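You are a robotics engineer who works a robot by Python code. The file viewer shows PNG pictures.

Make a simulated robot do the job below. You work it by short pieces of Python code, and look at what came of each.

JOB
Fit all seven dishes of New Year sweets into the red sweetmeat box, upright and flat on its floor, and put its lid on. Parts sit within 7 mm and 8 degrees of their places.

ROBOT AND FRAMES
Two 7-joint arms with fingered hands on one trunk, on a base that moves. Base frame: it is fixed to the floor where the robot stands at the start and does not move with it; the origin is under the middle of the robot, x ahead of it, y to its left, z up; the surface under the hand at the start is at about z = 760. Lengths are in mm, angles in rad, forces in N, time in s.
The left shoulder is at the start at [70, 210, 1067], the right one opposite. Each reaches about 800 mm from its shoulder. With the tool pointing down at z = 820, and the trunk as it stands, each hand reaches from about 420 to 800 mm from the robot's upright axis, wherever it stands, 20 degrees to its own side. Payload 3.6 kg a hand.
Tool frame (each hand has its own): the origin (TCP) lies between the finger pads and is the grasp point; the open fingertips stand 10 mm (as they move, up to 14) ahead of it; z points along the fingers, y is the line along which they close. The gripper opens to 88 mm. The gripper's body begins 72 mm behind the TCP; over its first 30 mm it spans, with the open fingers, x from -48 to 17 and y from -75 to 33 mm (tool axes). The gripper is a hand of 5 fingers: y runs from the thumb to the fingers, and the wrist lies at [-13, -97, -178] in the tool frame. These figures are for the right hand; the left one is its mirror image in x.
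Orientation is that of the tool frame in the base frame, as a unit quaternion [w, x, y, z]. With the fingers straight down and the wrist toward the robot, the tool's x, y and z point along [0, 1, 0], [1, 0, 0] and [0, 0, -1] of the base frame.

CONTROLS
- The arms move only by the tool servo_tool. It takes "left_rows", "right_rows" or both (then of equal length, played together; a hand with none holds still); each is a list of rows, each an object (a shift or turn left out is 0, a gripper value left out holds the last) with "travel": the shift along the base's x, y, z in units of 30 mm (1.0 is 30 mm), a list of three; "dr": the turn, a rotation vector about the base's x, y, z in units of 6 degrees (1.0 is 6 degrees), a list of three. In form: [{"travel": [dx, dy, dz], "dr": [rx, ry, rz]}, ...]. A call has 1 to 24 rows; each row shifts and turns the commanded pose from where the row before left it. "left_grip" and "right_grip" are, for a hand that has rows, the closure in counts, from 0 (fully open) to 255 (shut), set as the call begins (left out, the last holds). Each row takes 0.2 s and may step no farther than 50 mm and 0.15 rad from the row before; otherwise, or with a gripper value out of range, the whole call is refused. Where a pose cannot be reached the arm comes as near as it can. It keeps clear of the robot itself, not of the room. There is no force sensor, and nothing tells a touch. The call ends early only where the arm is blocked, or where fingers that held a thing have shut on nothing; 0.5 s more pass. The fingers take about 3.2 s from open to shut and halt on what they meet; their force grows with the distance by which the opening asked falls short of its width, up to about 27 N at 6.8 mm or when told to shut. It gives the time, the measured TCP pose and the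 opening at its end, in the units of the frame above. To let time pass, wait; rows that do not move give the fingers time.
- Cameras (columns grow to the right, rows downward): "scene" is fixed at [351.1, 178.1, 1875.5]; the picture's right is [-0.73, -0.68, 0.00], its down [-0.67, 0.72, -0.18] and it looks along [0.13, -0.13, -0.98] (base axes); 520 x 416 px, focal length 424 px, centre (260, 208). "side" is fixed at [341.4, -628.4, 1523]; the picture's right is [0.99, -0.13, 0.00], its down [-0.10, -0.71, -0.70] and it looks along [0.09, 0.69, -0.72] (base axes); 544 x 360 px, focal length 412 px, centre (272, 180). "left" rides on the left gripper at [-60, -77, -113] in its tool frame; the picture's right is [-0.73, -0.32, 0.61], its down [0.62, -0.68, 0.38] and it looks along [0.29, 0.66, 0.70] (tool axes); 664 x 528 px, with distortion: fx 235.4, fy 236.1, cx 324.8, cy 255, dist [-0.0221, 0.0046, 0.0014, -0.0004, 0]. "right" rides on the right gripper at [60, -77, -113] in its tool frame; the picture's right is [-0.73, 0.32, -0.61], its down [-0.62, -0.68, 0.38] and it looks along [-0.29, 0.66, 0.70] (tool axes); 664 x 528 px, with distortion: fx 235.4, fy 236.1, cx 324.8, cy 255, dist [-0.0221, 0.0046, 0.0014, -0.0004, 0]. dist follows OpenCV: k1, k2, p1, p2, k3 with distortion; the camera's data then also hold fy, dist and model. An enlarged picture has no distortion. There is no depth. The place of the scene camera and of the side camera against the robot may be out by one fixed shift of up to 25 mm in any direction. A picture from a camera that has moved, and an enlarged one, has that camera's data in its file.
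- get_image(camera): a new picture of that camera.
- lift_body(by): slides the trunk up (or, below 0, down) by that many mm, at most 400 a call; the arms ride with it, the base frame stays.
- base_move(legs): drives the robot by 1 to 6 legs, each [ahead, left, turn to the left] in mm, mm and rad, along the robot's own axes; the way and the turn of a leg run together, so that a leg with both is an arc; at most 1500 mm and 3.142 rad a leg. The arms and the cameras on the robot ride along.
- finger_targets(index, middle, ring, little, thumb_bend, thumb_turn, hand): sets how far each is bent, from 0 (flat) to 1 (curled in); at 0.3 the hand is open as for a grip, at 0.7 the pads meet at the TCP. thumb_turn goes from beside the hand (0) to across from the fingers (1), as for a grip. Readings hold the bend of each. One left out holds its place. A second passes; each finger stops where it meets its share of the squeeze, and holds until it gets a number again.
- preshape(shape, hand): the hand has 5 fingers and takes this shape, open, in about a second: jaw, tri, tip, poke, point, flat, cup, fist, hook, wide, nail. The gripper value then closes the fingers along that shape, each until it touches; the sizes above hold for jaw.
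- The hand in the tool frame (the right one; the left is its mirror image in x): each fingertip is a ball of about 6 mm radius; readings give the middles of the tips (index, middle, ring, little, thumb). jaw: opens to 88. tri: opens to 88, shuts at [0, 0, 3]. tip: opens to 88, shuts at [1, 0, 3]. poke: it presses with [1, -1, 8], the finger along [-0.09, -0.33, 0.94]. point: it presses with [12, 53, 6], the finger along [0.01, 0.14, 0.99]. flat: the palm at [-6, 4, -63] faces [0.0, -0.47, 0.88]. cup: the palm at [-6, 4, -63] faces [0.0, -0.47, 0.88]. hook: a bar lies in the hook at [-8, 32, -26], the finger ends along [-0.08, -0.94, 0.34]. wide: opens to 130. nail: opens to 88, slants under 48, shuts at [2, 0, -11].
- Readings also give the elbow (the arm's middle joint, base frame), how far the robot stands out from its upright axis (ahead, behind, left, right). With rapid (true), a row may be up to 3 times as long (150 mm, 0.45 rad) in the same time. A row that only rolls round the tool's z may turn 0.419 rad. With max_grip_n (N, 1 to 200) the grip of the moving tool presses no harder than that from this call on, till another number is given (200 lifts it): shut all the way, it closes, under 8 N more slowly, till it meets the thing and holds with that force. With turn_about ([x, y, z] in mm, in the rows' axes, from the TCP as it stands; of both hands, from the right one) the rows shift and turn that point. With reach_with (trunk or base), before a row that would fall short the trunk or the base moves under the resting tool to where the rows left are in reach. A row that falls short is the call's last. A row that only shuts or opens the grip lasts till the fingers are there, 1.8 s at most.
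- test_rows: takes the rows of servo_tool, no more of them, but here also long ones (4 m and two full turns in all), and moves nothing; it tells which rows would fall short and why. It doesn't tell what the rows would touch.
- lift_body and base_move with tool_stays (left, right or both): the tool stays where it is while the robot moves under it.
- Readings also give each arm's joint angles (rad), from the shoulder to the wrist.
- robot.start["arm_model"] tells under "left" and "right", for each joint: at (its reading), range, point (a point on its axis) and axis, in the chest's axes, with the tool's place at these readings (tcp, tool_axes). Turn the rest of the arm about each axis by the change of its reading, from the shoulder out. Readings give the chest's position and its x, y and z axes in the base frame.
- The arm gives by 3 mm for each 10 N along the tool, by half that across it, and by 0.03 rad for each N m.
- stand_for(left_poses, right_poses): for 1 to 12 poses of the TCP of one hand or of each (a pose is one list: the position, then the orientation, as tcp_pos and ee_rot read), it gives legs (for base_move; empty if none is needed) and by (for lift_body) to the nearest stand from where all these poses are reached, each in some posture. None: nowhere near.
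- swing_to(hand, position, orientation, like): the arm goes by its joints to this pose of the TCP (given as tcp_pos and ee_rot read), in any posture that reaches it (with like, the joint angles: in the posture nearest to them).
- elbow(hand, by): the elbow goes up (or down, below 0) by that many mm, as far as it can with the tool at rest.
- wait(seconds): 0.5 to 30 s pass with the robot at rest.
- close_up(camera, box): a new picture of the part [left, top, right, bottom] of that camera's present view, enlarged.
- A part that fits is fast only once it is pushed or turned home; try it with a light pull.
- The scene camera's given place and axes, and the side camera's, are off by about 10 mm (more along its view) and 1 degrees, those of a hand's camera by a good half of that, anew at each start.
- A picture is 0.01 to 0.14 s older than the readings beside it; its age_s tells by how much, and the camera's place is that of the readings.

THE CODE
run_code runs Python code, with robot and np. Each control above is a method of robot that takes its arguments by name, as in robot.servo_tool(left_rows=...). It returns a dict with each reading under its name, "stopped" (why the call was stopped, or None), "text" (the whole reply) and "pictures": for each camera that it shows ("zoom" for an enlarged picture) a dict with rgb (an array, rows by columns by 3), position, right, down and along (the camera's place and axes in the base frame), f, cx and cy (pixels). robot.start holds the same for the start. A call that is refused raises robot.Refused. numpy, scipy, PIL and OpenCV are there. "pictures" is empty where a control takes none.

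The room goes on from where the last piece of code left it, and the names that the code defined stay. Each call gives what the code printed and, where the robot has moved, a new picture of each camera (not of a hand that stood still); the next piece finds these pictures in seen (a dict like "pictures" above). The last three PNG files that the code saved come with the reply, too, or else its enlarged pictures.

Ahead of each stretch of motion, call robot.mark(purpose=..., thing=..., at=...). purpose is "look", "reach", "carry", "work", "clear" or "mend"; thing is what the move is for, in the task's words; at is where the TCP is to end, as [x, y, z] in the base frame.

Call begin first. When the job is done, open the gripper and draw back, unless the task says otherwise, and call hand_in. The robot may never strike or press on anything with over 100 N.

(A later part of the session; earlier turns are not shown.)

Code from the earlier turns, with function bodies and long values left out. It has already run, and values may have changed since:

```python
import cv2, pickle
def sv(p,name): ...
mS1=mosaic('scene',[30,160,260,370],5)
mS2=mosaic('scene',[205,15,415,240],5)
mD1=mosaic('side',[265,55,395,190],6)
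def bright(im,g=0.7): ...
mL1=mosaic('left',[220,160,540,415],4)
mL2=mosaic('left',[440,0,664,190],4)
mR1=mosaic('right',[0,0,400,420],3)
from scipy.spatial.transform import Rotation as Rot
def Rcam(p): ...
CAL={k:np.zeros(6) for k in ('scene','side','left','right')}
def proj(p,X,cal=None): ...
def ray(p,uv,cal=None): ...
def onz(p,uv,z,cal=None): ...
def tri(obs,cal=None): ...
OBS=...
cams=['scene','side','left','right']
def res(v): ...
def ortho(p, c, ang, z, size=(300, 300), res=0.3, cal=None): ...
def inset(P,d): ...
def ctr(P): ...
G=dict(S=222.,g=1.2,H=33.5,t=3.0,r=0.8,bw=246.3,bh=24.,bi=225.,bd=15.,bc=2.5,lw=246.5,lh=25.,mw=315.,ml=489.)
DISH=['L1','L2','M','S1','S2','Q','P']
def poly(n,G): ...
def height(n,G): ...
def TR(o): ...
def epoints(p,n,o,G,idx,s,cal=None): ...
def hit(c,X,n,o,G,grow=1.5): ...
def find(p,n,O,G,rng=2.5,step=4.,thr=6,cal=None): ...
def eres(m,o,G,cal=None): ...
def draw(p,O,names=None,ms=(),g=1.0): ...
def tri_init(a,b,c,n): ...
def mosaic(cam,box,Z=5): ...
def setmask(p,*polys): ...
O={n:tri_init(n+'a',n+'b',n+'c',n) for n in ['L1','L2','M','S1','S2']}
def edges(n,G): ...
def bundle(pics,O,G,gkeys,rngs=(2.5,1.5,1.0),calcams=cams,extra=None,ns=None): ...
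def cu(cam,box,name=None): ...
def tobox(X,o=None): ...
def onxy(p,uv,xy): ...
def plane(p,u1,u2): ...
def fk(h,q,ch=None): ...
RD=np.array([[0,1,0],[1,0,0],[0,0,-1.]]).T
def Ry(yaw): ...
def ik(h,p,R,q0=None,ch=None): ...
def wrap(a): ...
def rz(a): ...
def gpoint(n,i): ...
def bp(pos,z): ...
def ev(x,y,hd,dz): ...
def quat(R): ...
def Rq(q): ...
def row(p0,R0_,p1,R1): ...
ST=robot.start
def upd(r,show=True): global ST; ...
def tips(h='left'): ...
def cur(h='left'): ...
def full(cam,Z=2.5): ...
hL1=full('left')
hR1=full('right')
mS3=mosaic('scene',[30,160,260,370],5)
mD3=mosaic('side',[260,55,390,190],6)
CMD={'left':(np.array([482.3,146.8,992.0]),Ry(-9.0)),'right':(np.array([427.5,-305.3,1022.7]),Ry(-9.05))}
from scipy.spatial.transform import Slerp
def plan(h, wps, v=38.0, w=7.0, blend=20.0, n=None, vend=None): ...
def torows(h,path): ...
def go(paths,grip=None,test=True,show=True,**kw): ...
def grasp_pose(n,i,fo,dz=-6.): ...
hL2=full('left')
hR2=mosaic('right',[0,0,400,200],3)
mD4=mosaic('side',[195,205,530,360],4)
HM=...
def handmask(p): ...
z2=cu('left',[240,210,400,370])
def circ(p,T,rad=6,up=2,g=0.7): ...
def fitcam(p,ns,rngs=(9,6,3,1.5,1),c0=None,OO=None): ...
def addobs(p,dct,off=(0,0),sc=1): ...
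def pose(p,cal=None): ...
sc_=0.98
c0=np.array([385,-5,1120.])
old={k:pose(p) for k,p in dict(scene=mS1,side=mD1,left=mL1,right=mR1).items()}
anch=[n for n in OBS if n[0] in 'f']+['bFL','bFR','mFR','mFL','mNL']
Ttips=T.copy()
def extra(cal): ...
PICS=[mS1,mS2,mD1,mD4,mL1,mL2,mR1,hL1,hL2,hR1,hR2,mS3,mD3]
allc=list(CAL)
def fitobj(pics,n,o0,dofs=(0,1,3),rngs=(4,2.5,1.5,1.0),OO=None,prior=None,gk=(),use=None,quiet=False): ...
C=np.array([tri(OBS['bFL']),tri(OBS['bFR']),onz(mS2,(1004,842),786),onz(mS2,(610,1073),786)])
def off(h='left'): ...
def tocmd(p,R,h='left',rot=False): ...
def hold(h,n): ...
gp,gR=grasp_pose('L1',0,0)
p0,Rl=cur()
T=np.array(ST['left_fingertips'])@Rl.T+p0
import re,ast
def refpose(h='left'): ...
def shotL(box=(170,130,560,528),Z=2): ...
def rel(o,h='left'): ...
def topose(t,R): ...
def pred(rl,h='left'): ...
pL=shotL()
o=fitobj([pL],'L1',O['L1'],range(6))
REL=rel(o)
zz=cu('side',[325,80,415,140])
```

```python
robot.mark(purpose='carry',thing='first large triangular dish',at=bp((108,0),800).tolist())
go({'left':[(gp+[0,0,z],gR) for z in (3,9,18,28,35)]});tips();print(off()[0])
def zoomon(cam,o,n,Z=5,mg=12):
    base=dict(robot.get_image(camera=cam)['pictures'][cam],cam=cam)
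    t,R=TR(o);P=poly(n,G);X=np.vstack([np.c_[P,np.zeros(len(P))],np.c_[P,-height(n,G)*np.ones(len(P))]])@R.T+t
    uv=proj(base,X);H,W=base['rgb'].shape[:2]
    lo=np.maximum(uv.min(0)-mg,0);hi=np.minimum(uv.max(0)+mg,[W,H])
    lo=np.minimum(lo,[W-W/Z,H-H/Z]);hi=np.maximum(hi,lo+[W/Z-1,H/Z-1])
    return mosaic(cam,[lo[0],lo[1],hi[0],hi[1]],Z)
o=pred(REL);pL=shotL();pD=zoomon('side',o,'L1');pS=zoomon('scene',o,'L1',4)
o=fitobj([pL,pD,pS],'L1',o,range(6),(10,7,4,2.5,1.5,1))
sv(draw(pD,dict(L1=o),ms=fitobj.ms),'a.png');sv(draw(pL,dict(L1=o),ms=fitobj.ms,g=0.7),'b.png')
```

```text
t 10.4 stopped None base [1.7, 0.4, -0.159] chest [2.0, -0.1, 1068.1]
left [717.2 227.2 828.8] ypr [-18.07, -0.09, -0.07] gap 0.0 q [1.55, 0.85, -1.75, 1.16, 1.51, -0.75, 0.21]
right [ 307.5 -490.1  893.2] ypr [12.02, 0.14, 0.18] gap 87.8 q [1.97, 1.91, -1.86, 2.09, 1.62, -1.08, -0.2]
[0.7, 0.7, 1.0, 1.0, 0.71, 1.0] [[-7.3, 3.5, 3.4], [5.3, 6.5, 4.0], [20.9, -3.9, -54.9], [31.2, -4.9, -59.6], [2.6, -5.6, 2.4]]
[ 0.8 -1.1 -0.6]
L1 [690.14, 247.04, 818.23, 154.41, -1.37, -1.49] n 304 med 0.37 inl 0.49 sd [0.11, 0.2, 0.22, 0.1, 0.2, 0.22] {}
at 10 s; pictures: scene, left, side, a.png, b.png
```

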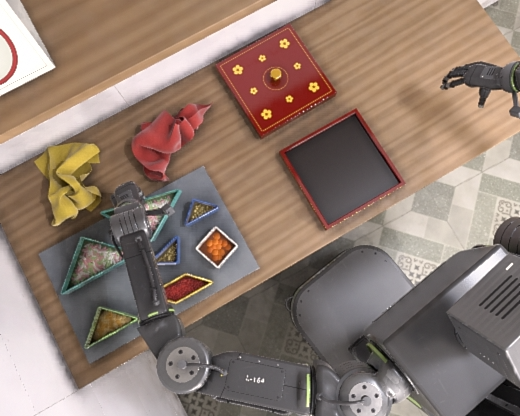

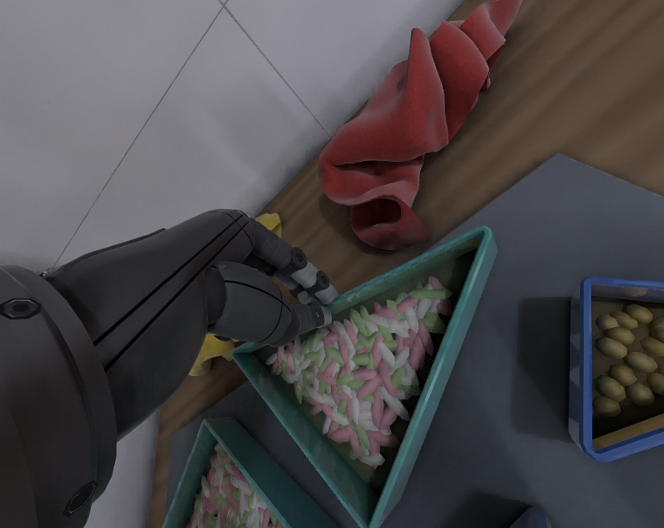

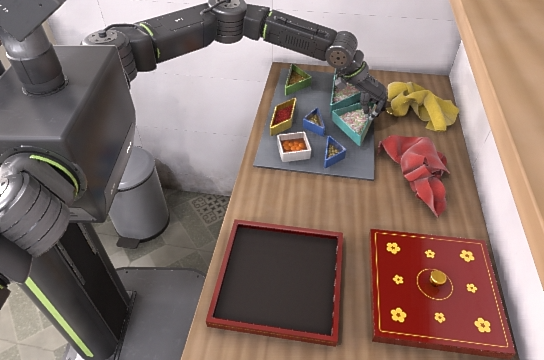

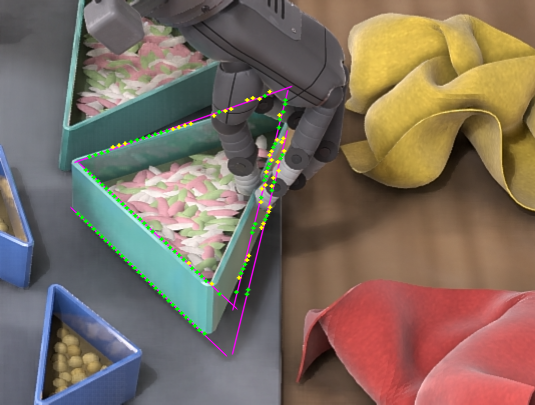

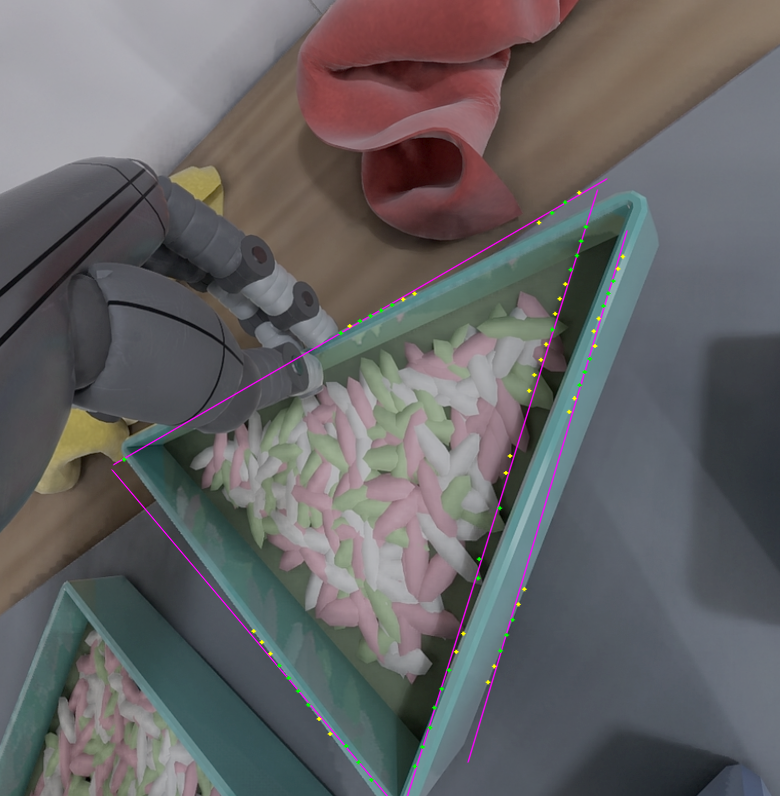

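```python
def fitheld(pics,n,o,tilts=(-20,-10,0,10,20),yaws=(-6,0,6),rolls=(0,),h='left',OO=None):
    p,R=cur(h);piv=p+R@[0,0,3];t,Ro=TR(o);best=None
    for a_ in tilts:
      for y in yaws:
        for ro in rolls:
          D=R@Rot.from_rotvec(np.radians([a_,ro,y])).as_matrix()@R.T
          try: oo=fitobj(pics,n,topose(piv+D@(t-piv),D@Ro),range(6),(8,5,3,2,1.2),quiet=True,OO=OO)
          except Exception as ex: continue
          if best is None or fitobj.score>best[0]: best=(fitobj.score,oo)
    return fitobj(pics,n,best[1],range(6),(2,1.2,1),OO=OO)
def relinfo(o,n,i,h='left'):
    t,Rr_=rel(o,h);g,a_=gpoint(n,i);R0_=RD.T@Rot.from_euler('z',-a_,degrees=True).as_matrix()
    D=Rr_@R0_.T
    if np.trace(D)<1: D=Rr_@(R0_@Rot.from_euler('z',180,degrees=True).as_matrix()).T
    print('rim point in tool',t+Rr_@np.r_[g,0],'turn in tool xyz',np.degrees(Rot.from_matrix(D).as_rotvec()))
    t,R=TR(o);P=inset(poly(n,G),2);print('bottom z',(np.c_[P,-33.4*np.ones(len(P))]@R.T+t)[:,2])
o=fitheld([pL,pD,pS],'L1',pred(REL));relinfo(o,'L1',0)
zz=cu('side',[355,88,400,118])
sv(draw(pD,dict(L1=o),ms=fitobj.ms),'a.png');sv(cv2.resize(zz['rgb'],None,fx=2,fy=2),'b.png');sv(bright(cu('left',[270,240,370,345])['rgb']),'c.png')
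```

```text
L1 [686.68, 247.7, 822.3, 148.93, -8.42, -4.92] n 439 med 0.27 inl 0.61 sd [0.08, 0.14, 0.16, 0.05, 0.13, 0.16] {}
rim point in tool [ 2.6 -2.3  1.4] turn in tool xyz [-7.9 -5.6 13. ]
bottom z [802.8 786.  779.1]
at 10 s; pictures: a.png, b.png, c.png
```

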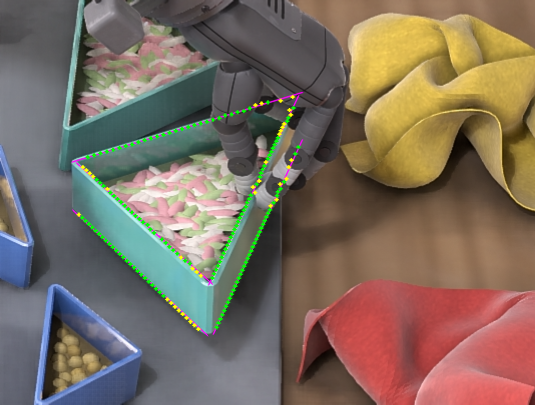

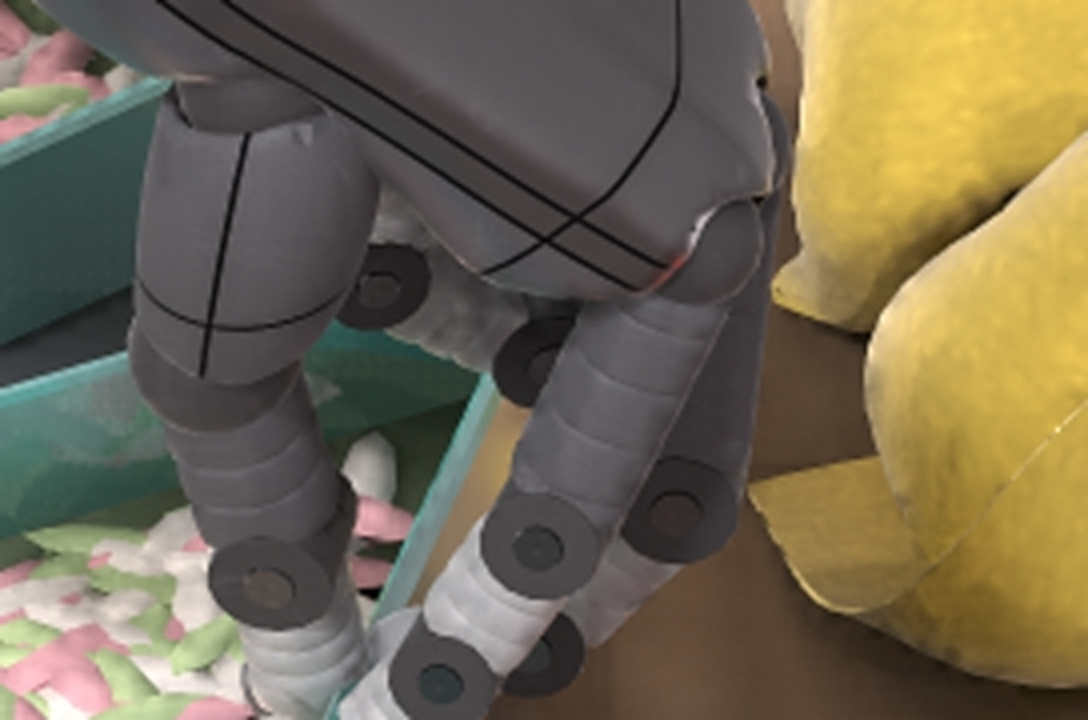

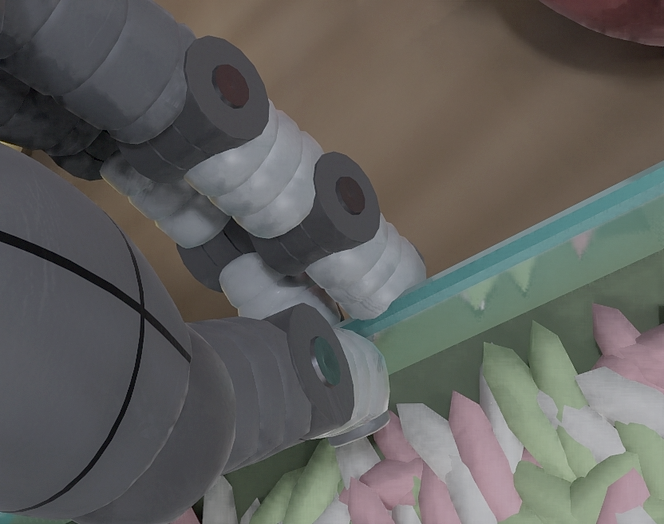

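```python
print(ST['text'][:300]);print({k:v.get('age_s') for k,v in ST['pictures'].items()})
n_=robot.get_image(camera='left')['pictures']['left'];print(n_['age_s'])
if 'left' in ST['pictures']:
    A=cv2.cvtColor(np.asarray(ST['pictures']['left']['rgb']).astype(np.uint8),cv2.COLOR_RGB2GRAY).astype(np.float32);B=cv2.cvtColor(np.asarray(n_['rgb']).astype(np.uint8),cv2.COLOR_RGB2GRAY).astype(np.float32)
    print(cv2.phaseCorrelate(A[330:450,320:430],B[330:450,320:430]),np.abs(A-B).mean())
for p in (pL,pD,pS):
    m=find(p,'L1',dict(O,L1=o),G,2,thr=2.5);r=eres(m,o,G)
    print(p['cam'],[(int(i),int((m['idx']==i).sum()),round(float(np.median(r[m['idx']==i])),2),round(float(np.std(r[m['idx']==i])),2)) for i in np.unique(m['idx'])])
o2=fitobj([pL,pD],'L1',o,range(6),(3,2,1.5,1));relinfo(o2,'L1',0)
sv(draw(pL,dict(L1=o2),g=0.7),'a.png');sv(cv2.resize(draw(pS,dict(L1=o2)),None,fx=2,fy=2),'b.png');sv(cv2.resize(cu('side',[355,98,400,128])['rgb'],None,fx=2,fy=2),'c.png')
```

```text
time: 10.4
left_tcp_pos: [717.2, 227.2, 828.8]
left_ee_rot: [0.001, 0.809, 0.587, 0.0]
left_finger_gap: 0.0
left_shape: tri
left_bend: [0.7, 0.7, 1.0, 1.0, 0.71, 1.0]
left_fingertips: [[-7.3, 3.5, 3.4], [5.3, 6.5, 4.0], [20.9, -3.9, -54.9], [31.2, -4.9, -59.6], [2.6, -5.6, 2.4]]
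left_joint angles: [
{}
0.114
left [(0, 21, 0.81, 0.29), (1, 33, -0.07, 0.08), (5, 34, -0.51, 0.01), (8, 33, 0.58, 0.31)]
side [(1, 34, -0.04, 0.88), (3, 48, -0.13, 0.57), (5, 34, 0.19, 0.39), (6, 48, 0.19, 0.54), (8, 33, 0.01, 0.51)]
scene [(0, 50, 0.06, 0.62), (1, 21, 0.42, 0.86), (5, 33, 0.27, 0.6), (8, 31, 0.01, 0.48)]
L1 [687.25, 249.27, 820.67, 148.91, -8.16, -4.52] n 308 med 0.12 inl 0.76 sd [0.07, 0.16, 0.18, 0.07, 0.12, 0.16] {}
rim point in tool [ 4.2 -2.2  3.3] turn in tool xyz [-7.4 -5.5 13. ]
bottom z [800.9 784.1 777.9]
at 10 s; pictures: a.png, b.png, c.png
```

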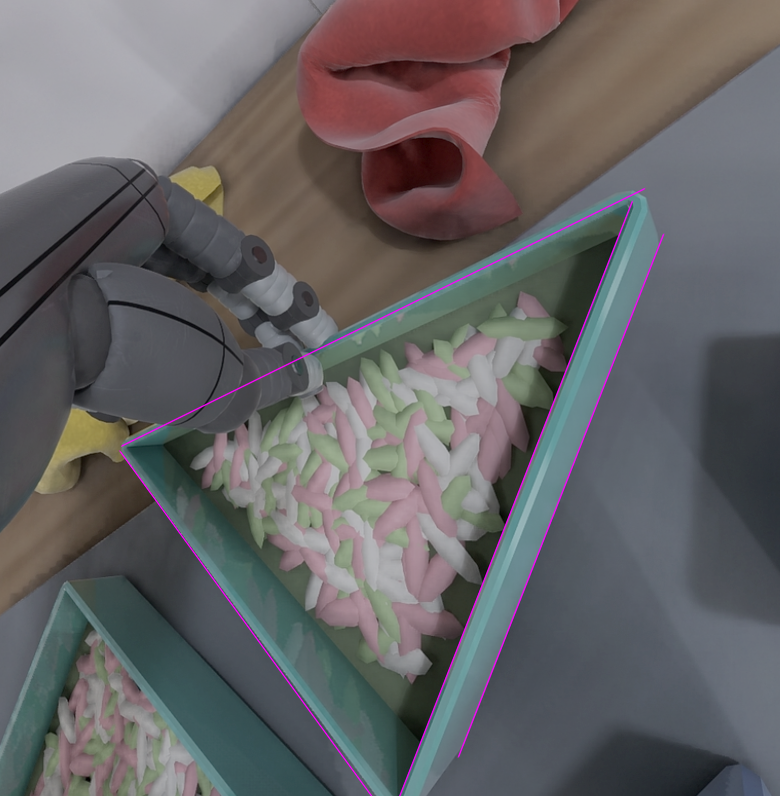

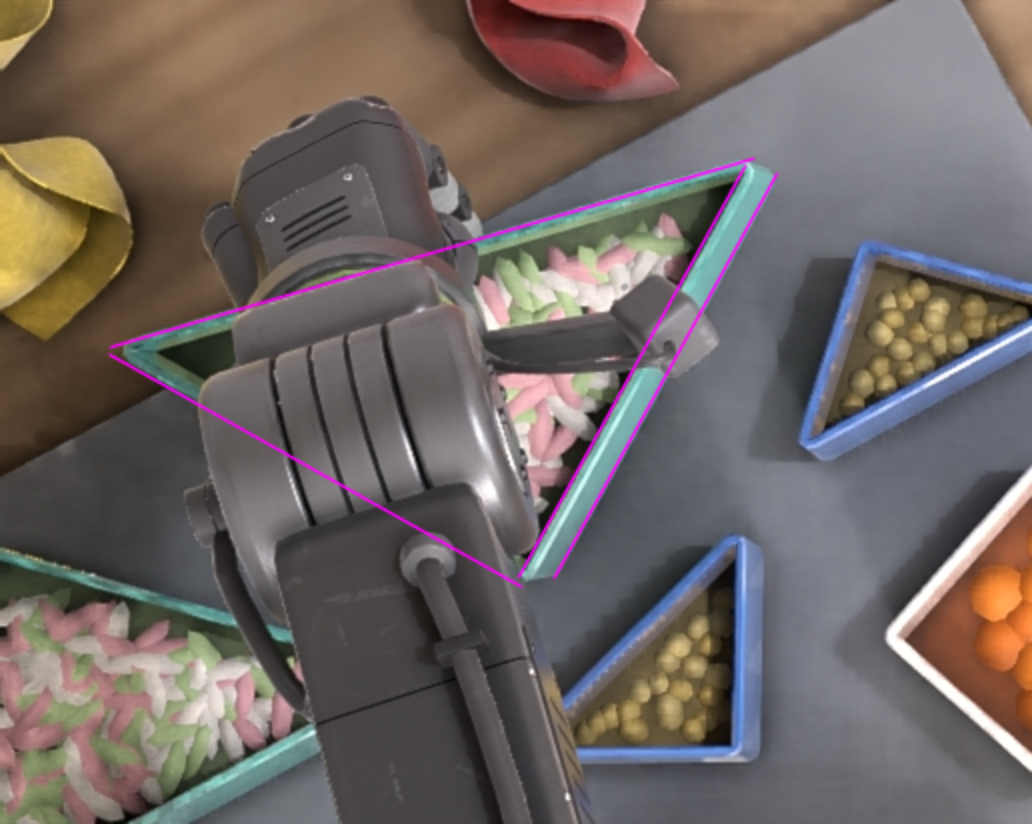

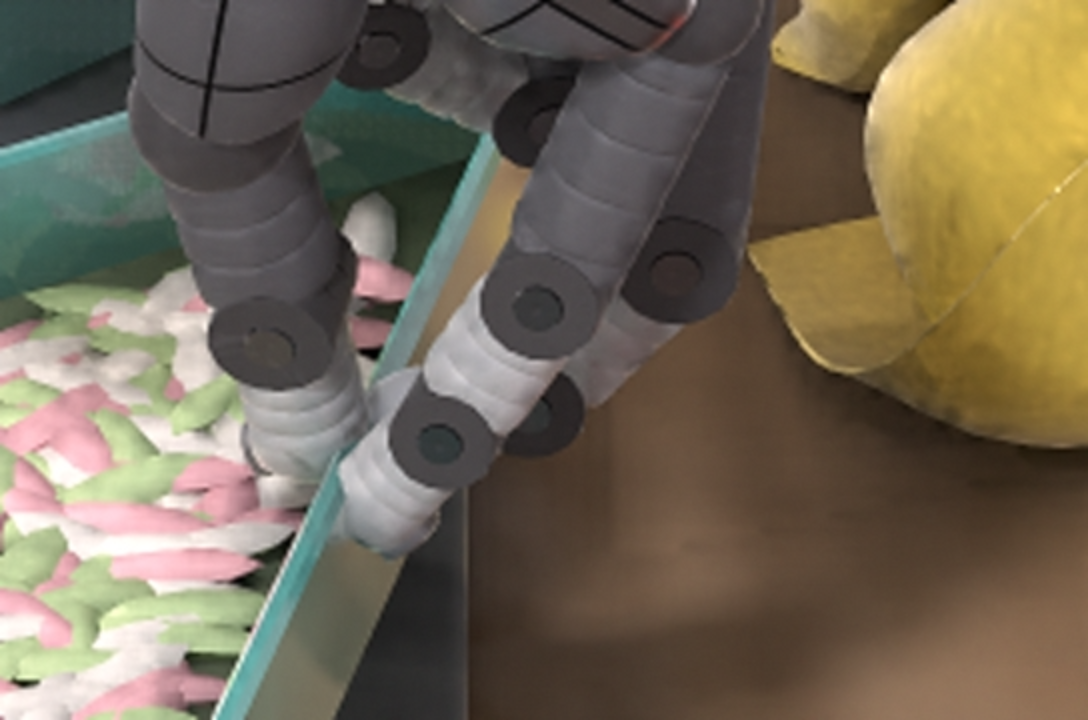

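```python
robot.mark(purpose='mend',thing='first large triangular dish',at=[716.4,226,802.5])
pth=[(gp+[0,-2*f,35-27*f],Rot.from_rotvec(np.radians([8.2,4.6,0])*min(1,f*1.15)).as_matrix()@gR) for f in (0.45,0.82,1.0)]
go({'left':pth},test=False);tips();print(off()[0])
o=np.r_[683,243,800.4,149,0,0]
pL=shotL();pD=zoomon('side',o,'L1');pS=zoomon('scene',o,'L1',4)
o=fitheld([pL,pD,pS],'L1',o,tilts=(0,),yaws=(-10,-5,0,5,10));relinfo(o,'L1',0)
sv(draw(pL,dict(L1=o),g=0.7),'a.png');sv(cv2.resize(cu('side',[355,103,400,133])['rgb'],None,fx=2,fy=2),'c.png')
```

```text
t 11.5 stopped None base [1.7, 0.4, -0.159] chest [2.0, -0.2, 1068.1]
left [716.6 225.  801.6] ypr [-17.33, 6.81, 6.44] gap 0.0 q [1.54, 0.74, -1.8, 1.06, 1.45, -0.84, 0.22]
right [ 307.4 -490.1  893.2] ypr [12.02, 0.14, 0.18] gap 87.8 q [1.97, 1.91, -1.86, 2.09, 1.62, -1.08, -0.2]
[0.7, 0.7, 1.0, 1.0, 0.71, 1.0] [[-7.3, 3.5, 3.4], [8.5, 6.0, 2.6], [20.9, -3.9, -54.9], [31.2, -4.9, -59.6], [2.2, -6.4, 1.8]]
[ 0.2 -1.3 -0.8]
L1 [684.72, 243.04, 802.24, 151.54, 0.41, -0.88] n 409 med 0.19 inl 0.65 sd [0.09, 0.18, 0.19, 0.06, 0.13, 0.15] {}
rim point in tool [ 1.2 -2.3 -0.6] turn in tool xyz [-8.1 -5.  10.6]
bottom z [767.8 770.6 768.1]
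at 11 s; pictures: scene, left, side, a.png, c.png
```

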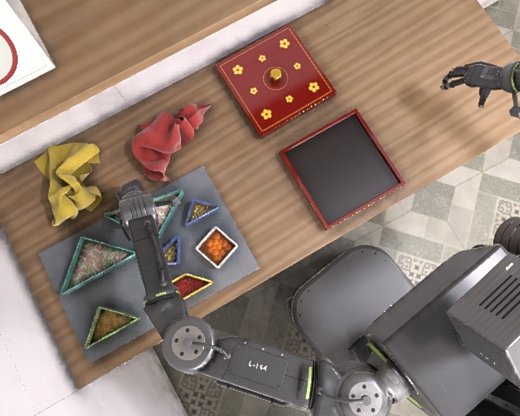

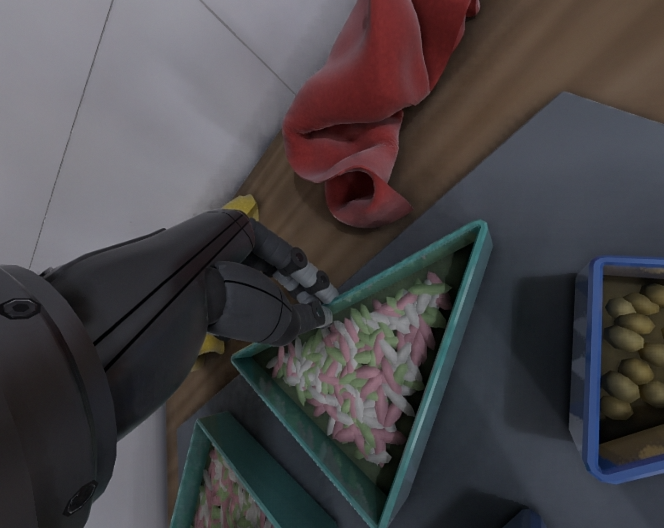

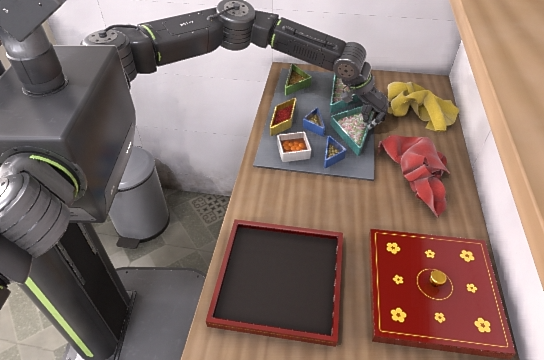

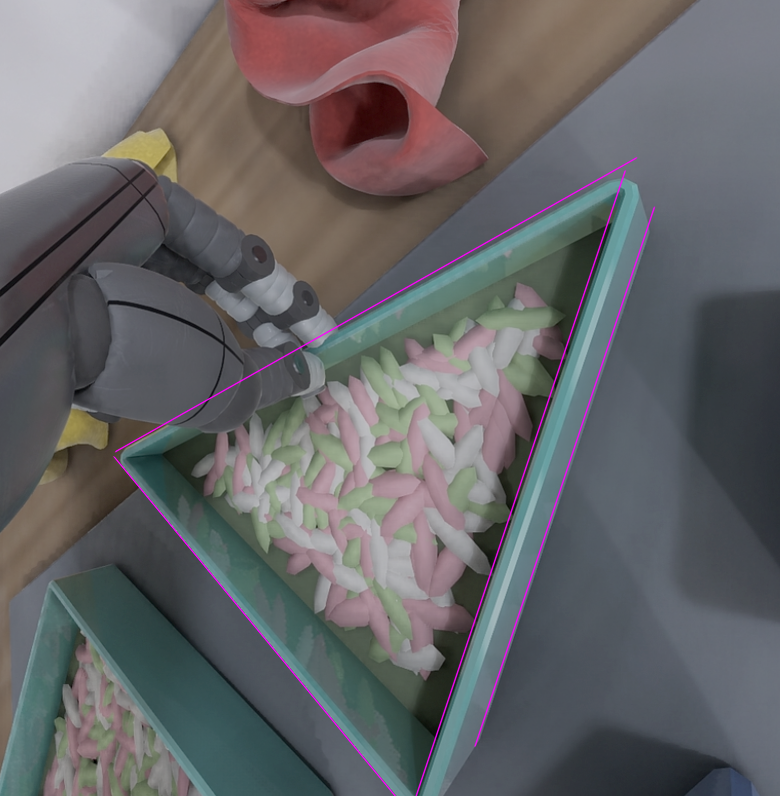

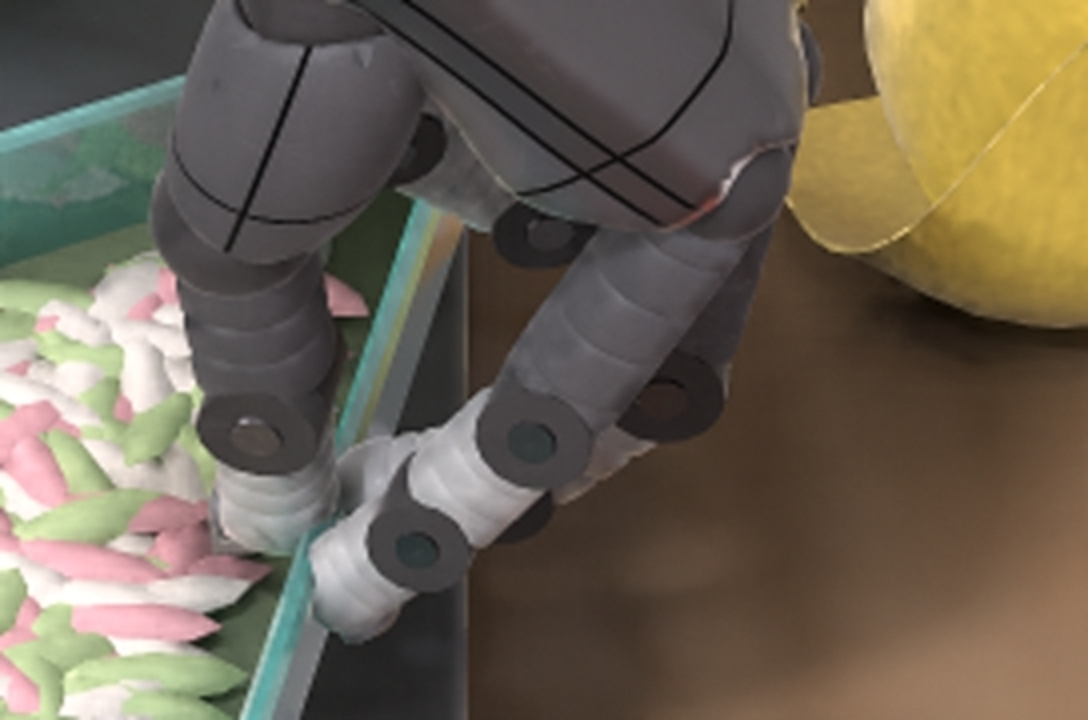

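```python
for p in (pL,pD,pS):
    best=None
    for y in (148,150,152):
        oo=fitobj([p],'L1',np.r_[o[:2],800.4,y,0,0],(0,1,3),(5,3,2,1),quiet=True)
        if best is None or fitobj.score>best[0]: best=(fitobj.score,oo)
    print(p['cam']);oo=fitobj([p],'L1',best[1],(0,1,3),(1.5,1));fitobj([p],'L1',oo,range(6),(1.5,1,1))
pF=handmask(full('left',2))
fitcam(pF,['L2','S1','S2'],rngs=(4,2,1))
print(CAL['left'])
sv(draw(pF,dict(O,L1=o),g=0.7),'a.png')
```

```text
left
L1 [684.07, 244.56, 800.4, 151.69, 0.0, 0.0] n 122 med 0.24 inl 0.66 sd [0.11, 0.17, 0.12] {}
L1 [684.29, 243.33, 800.84, 151.59, 1.25, -0.6] n 122 med 0.03 inl 0.97 sd [0.46, 0.98, 0.7, 0.36, 1.86, 0.88] {}
side
L1 [685.51, 244.5, 800.4, 151.45, 0.0, 0.0] n 188 med 0.24 inl 0.65 sd [0.08, 0.16, 0.07] {}
L1 [684.58, 242.55, 802.8, 151.48, 0.54, -1.07] n 190 med 0.05 inl 0.87 sd [0.62, 1.45, 1.26, 0.07, 0.17, 0.19] {}
scene
L1 [685.37, 243.83, 800.4, 151.6, 0.0, 0.0] n 115 med 0.15 inl 0.77 sd [0.09, 0.15, 0.09] {}
L1 [684.37, 243.68, 803.88, 151.44, -0.3, -0.86] n 117 med 0.09 inl 0.82 sd [0.65, 0.34, 2.09, 0.36, 1.61, 0.55] {}
left 111 med 0.015 inl 0.97 [4.11, -4.85, -2.98, -0.24, 0.17, -0.66]
[ 5.1 -4.  -3.1 -0.2  0.2 -0.5]
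at 11 s; pictures: a.png
```

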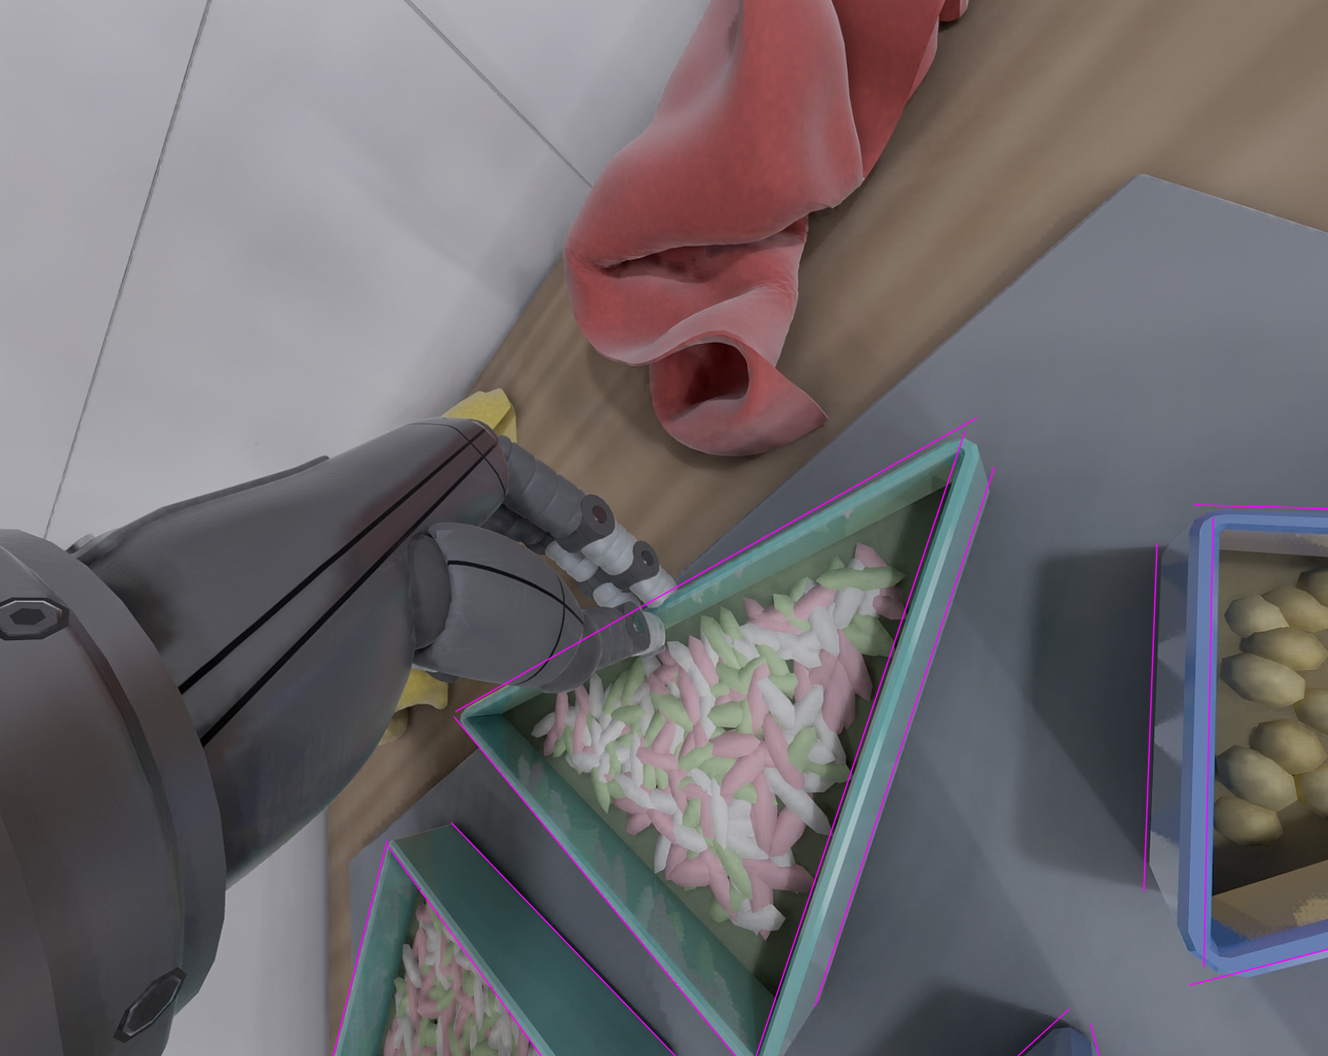

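```python
O['L1']=np.r_[685.0,243.8,800.4,151.5,0,0]
def Rt(R,a): return R@Rot.from_rotvec(np.radians(a)).as_matrix()
gp,gR=grasp_pose('L1',0,0,-8.5);gR=Rt(gR,[8,0,0]);print(gp,Rot.from_matrix(gR@RD.T).as_euler('ZYX',degrees=True))
robot.mark(purpose='mend',thing='first large triangular dish',at=gp.tolist())
c=CMD['left'];sl=Slerp([0,1],Rot.from_matrix([c[1],gR]))
pth=[(c[0]+[0,0,-1],c[1])]*3+[(c[0]+(gp-c[0])*f,sl(f).as_matrix()) for f in (0.3,0.7,1)]
go({'left':pth},grip={'left':208});tips();print(off()[0])
pD=zoomon('side',O['L1'],'L1');pS=zoomon('scene',O['L1'],'L1',4)
O['L1']=fitobj([pD,pS],'L1',O['L1'],(0,1,3),(5,3,2,1));relinfo(O['L1'],'L1',0)
sv(cv2.resize(cu('side',[355,103,400,133])['rgb'],None,fx=2,fy=2),'c.png')
```

```text
[715.1 227.5 791.9] [-28.5   8.    0. ]
t 13.3 stopped None base [1.7, 0.4, -0.159] chest [1.6, -0.4, 1068.1]
left [714.7 226.6 791.3] ypr [-28.63, 8.32, 0.14] gap 14.8 q [1.45, 0.71, -1.66, 0.87, 1.72, -0.89, -0.23]
right [ 307.3 -490.3  893.1] ypr [12.02, 0.13, 0.34] gap 87.8 q [1.97, 1.91, -1.86, 2.09, 1.62, -1.08, -0.2]
[0.62, 0.62, 0.96, 0.97, 0.63, 1.0] [[-6.4, 14.5, 3.6], [7.2, 13.8, 3.9], [21.1, -5.7, -46.3], [29.5, -7.6, -52.6], [0.1, -15.2, 2.9]]
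[-0.4 -0.9 -0.6]
L1 [684.64, 243.12, 800.4, 153.64, 0.0, 0.0] n 285 med 0.07 inl 0.87 sd [0.06, 0.1, 0.06] {}
rim point in tool [ 1.5 -1.4 -9. ] turn in tool xyz [-8.3 -0.3 -2.3]
bottom z [767. 767. 767.]
at 13 s; pictures: scene, left, side, c.png
```

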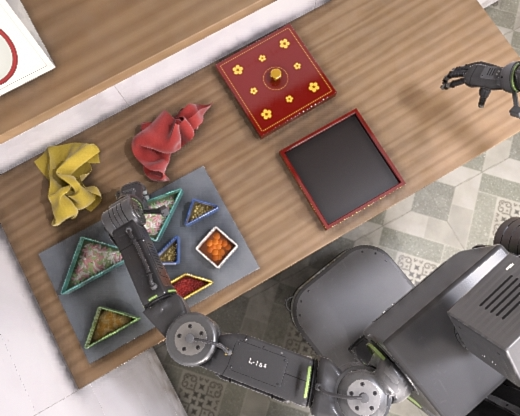

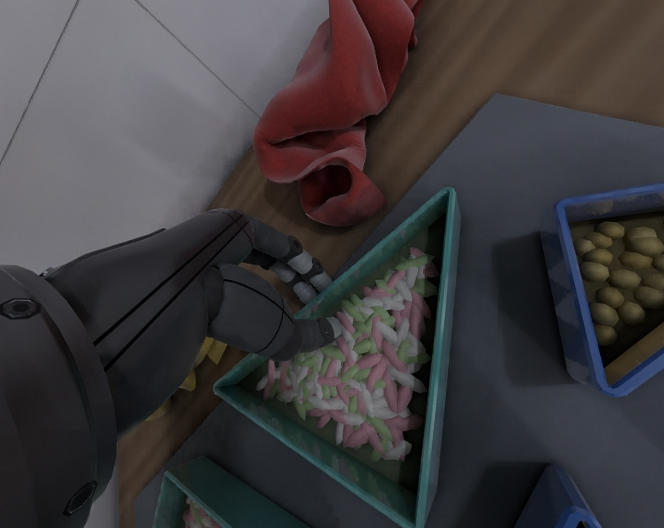

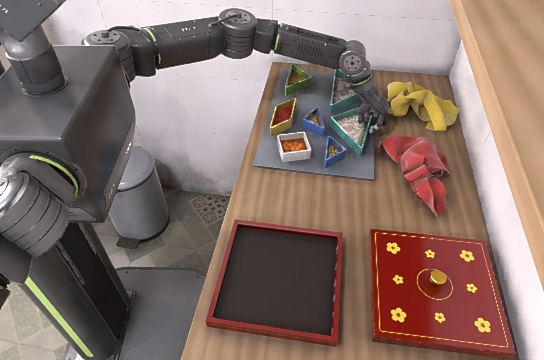

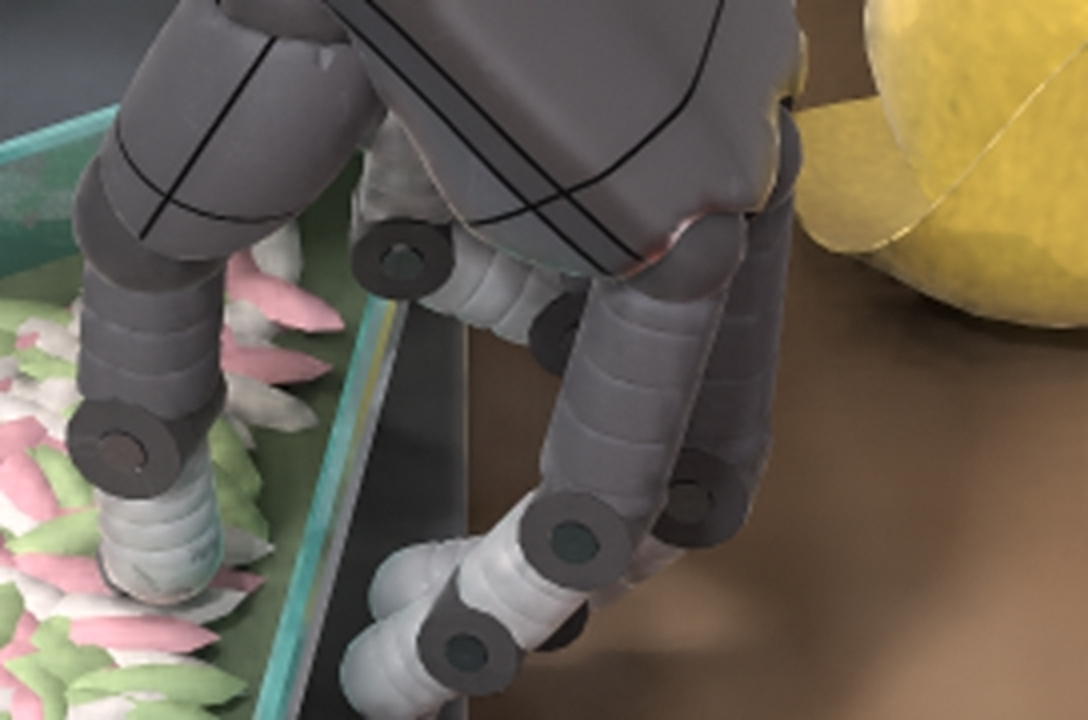

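```python
gp,gR=grasp_pose('L1',0,0,-8.5);gR=Rt(gR,[8,0,0])
gp=gp+[0,0.6,0]
go({'left':[(gp,gR)]*5},grip={'left':255},max_grip_n=12);tips();print(off()[0])
def look(n,o,cams_=('side','scene'),multi=False,rngs=(5,3,2,1.2),i=0,OO=None,**kw):
    global PP
    PP=[zoomon(c,o,n,{'side':5,'scene':5,'right':3}[c]) for c in cams_]
    o=fitheld(PP,n,o,OO=OO,**kw) if multi else fitobj(PP,n,o,range(6),rngs,OO=OO)
    if n!='lid': relinfo(o,n,i)
    return o
o=look('L1',O['L1'],multi=True,tilts=(0,),yaws=(-4,0,4,8));REL=rel(o)
sv(cv2.resize(cu('side',[355,103,400,133])['rgb'],None,fx=2,fy=2),'c.png')
```

```text
t 15.0 stopped None base [1.7, 0.4, -0.159] chest [1.6, -0.4, 1068.1]
left [714.9 226.4 792.9] ypr [-26.31, 8.19, 0.09] gap 0.0 q [1.46, 0.72, -1.67, 0.9, 1.69, -0.88, -0.16]
right [ 307.3 -490.3  893.1] ypr [12.02, 0.13, 0.34] gap 87.8 q [1.97, 1.91, -1.86, 2.09, 1.62, -1.08, -0.2]
[0.68, 0.7, 0.99, 1.0, 0.7, 1.0] [[-7.8, 5.5, 3.5], [7.1, 6.5, 3.2], [20.3, -5.9, -51.1], [30.3, -5.4, -55.9], [1.0, -5.9, 3.4]]
[-0.4 -2.1  1. ]
L1 [682.7, 244.49, 800.25, 153.29, -0.0, -0.05] n 299 med 0.07 inl 0.82 sd [0.08, 0.16, 0.2, 0.06, 0.14, 0.17] {}
rim point in tool [ 1.7 -3.7 -6.9] turn in tool xyz [-8.2 -0.   0.4]
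bottom z [766.8 766.9 766.8]
at 15 s; pictures: scene, left, side, c.png
```

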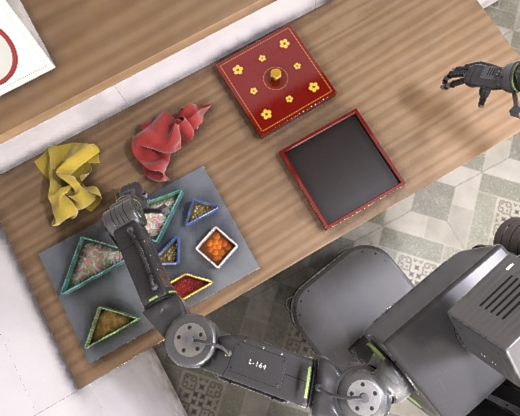

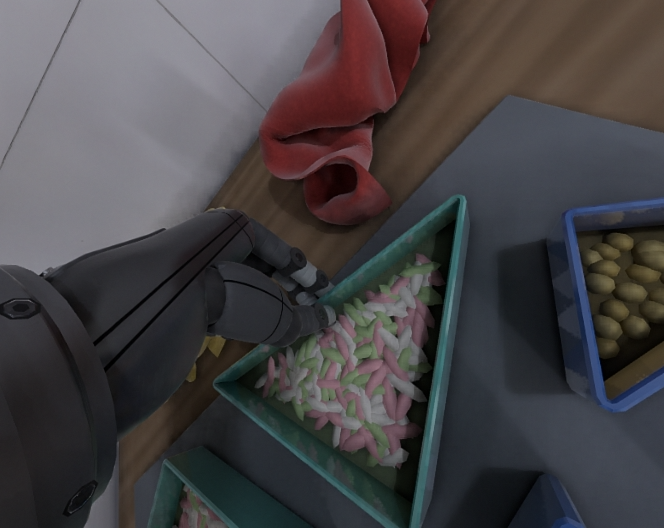

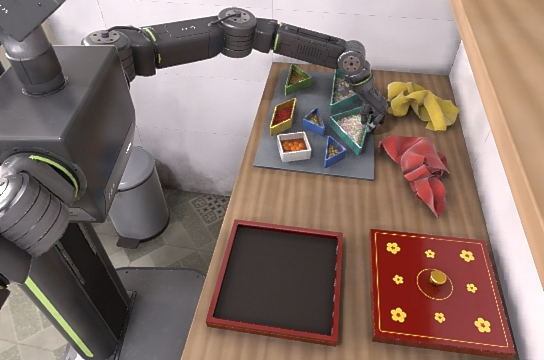

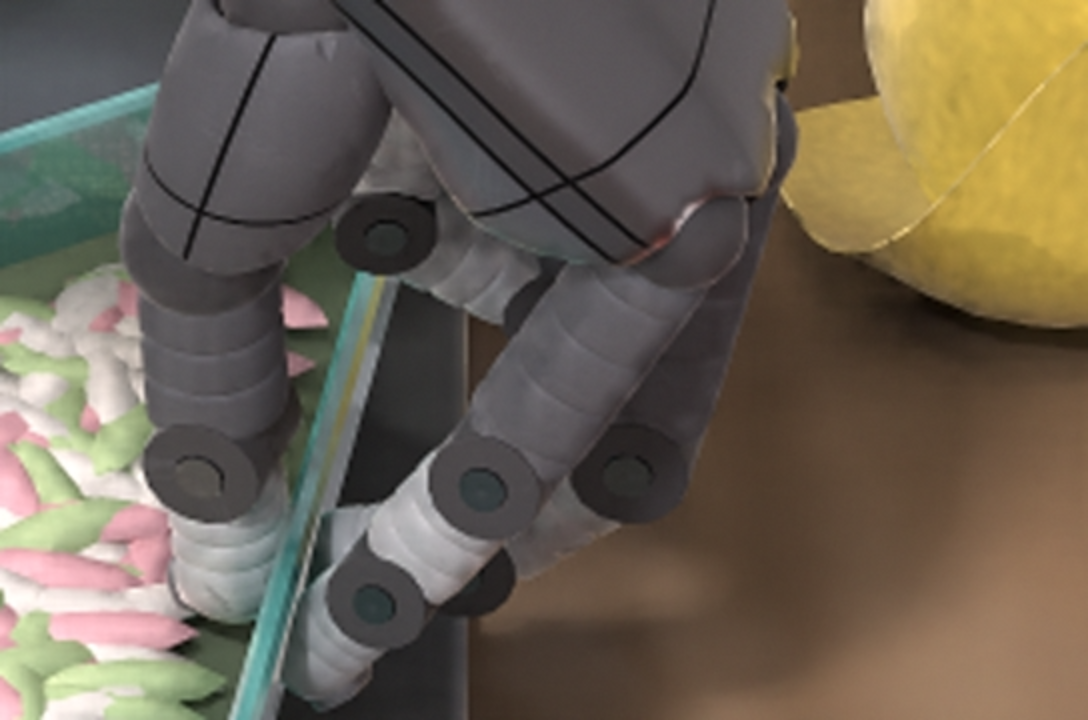

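```python
robot.mark(purpose='carry',thing='first large triangular dish',at=bp((108,0),800).tolist())
go({'left':[(gp+[0,0,z],gR) for z in (3,9,17,24,28)]});tips();print(off()[0])
o=look('L1',pred(REL),multi=True,tilts=(-14,-7,0),yaws=(-6,0,6))
sv(cv2.resize(cu('side',[355,96,400,126])['rgb'],None,fx=2,fy=2),'c.png')
```

```text
t 16.6 stopped None base [1.7, 0.4, -0.159] chest [2.3, -1.8, 1066.3]
left [715.3 227.1 820.2] ypr [-26.37, 7.92, 0.06] gap 0.0 q [1.53, 0.74, -1.71, 0.93, 1.72, -0.92, -0.14]
right [ 307.5 -490.2  893.2] ypr [12.02, 0.14, 0.18] gap 87.8 q [1.97, 1.91, -1.85, 2.09, 1.63, -1.08, -0.2]
[0.68, 0.7, 1.0, 1.0, 0.7, 1.0] [[-7.8, 5.5, 3.5], [7.4, 6.2, 2.3], [21.9, -4.7, -55.5], [30.9, -5.1, -59.1], [0.0, -6.4, 3.1]]
[-0.  -1.4  0.3]
L1 [683.86, 247.38, 823.13, 147.86, -4.91, -7.0] n 289 med 0.14 inl 0.9 sd [0.08, 0.15, 0.19, 0.06, 0.13, 0.18] {}
rim point in tool [ 0.8 -4.5 -7.5] turn in tool xyz [-16.4  -0.5   5.8]
bottom z [795.9 794.4 779.8]
at 17 s; pictures: scene, left, side, c.png
```

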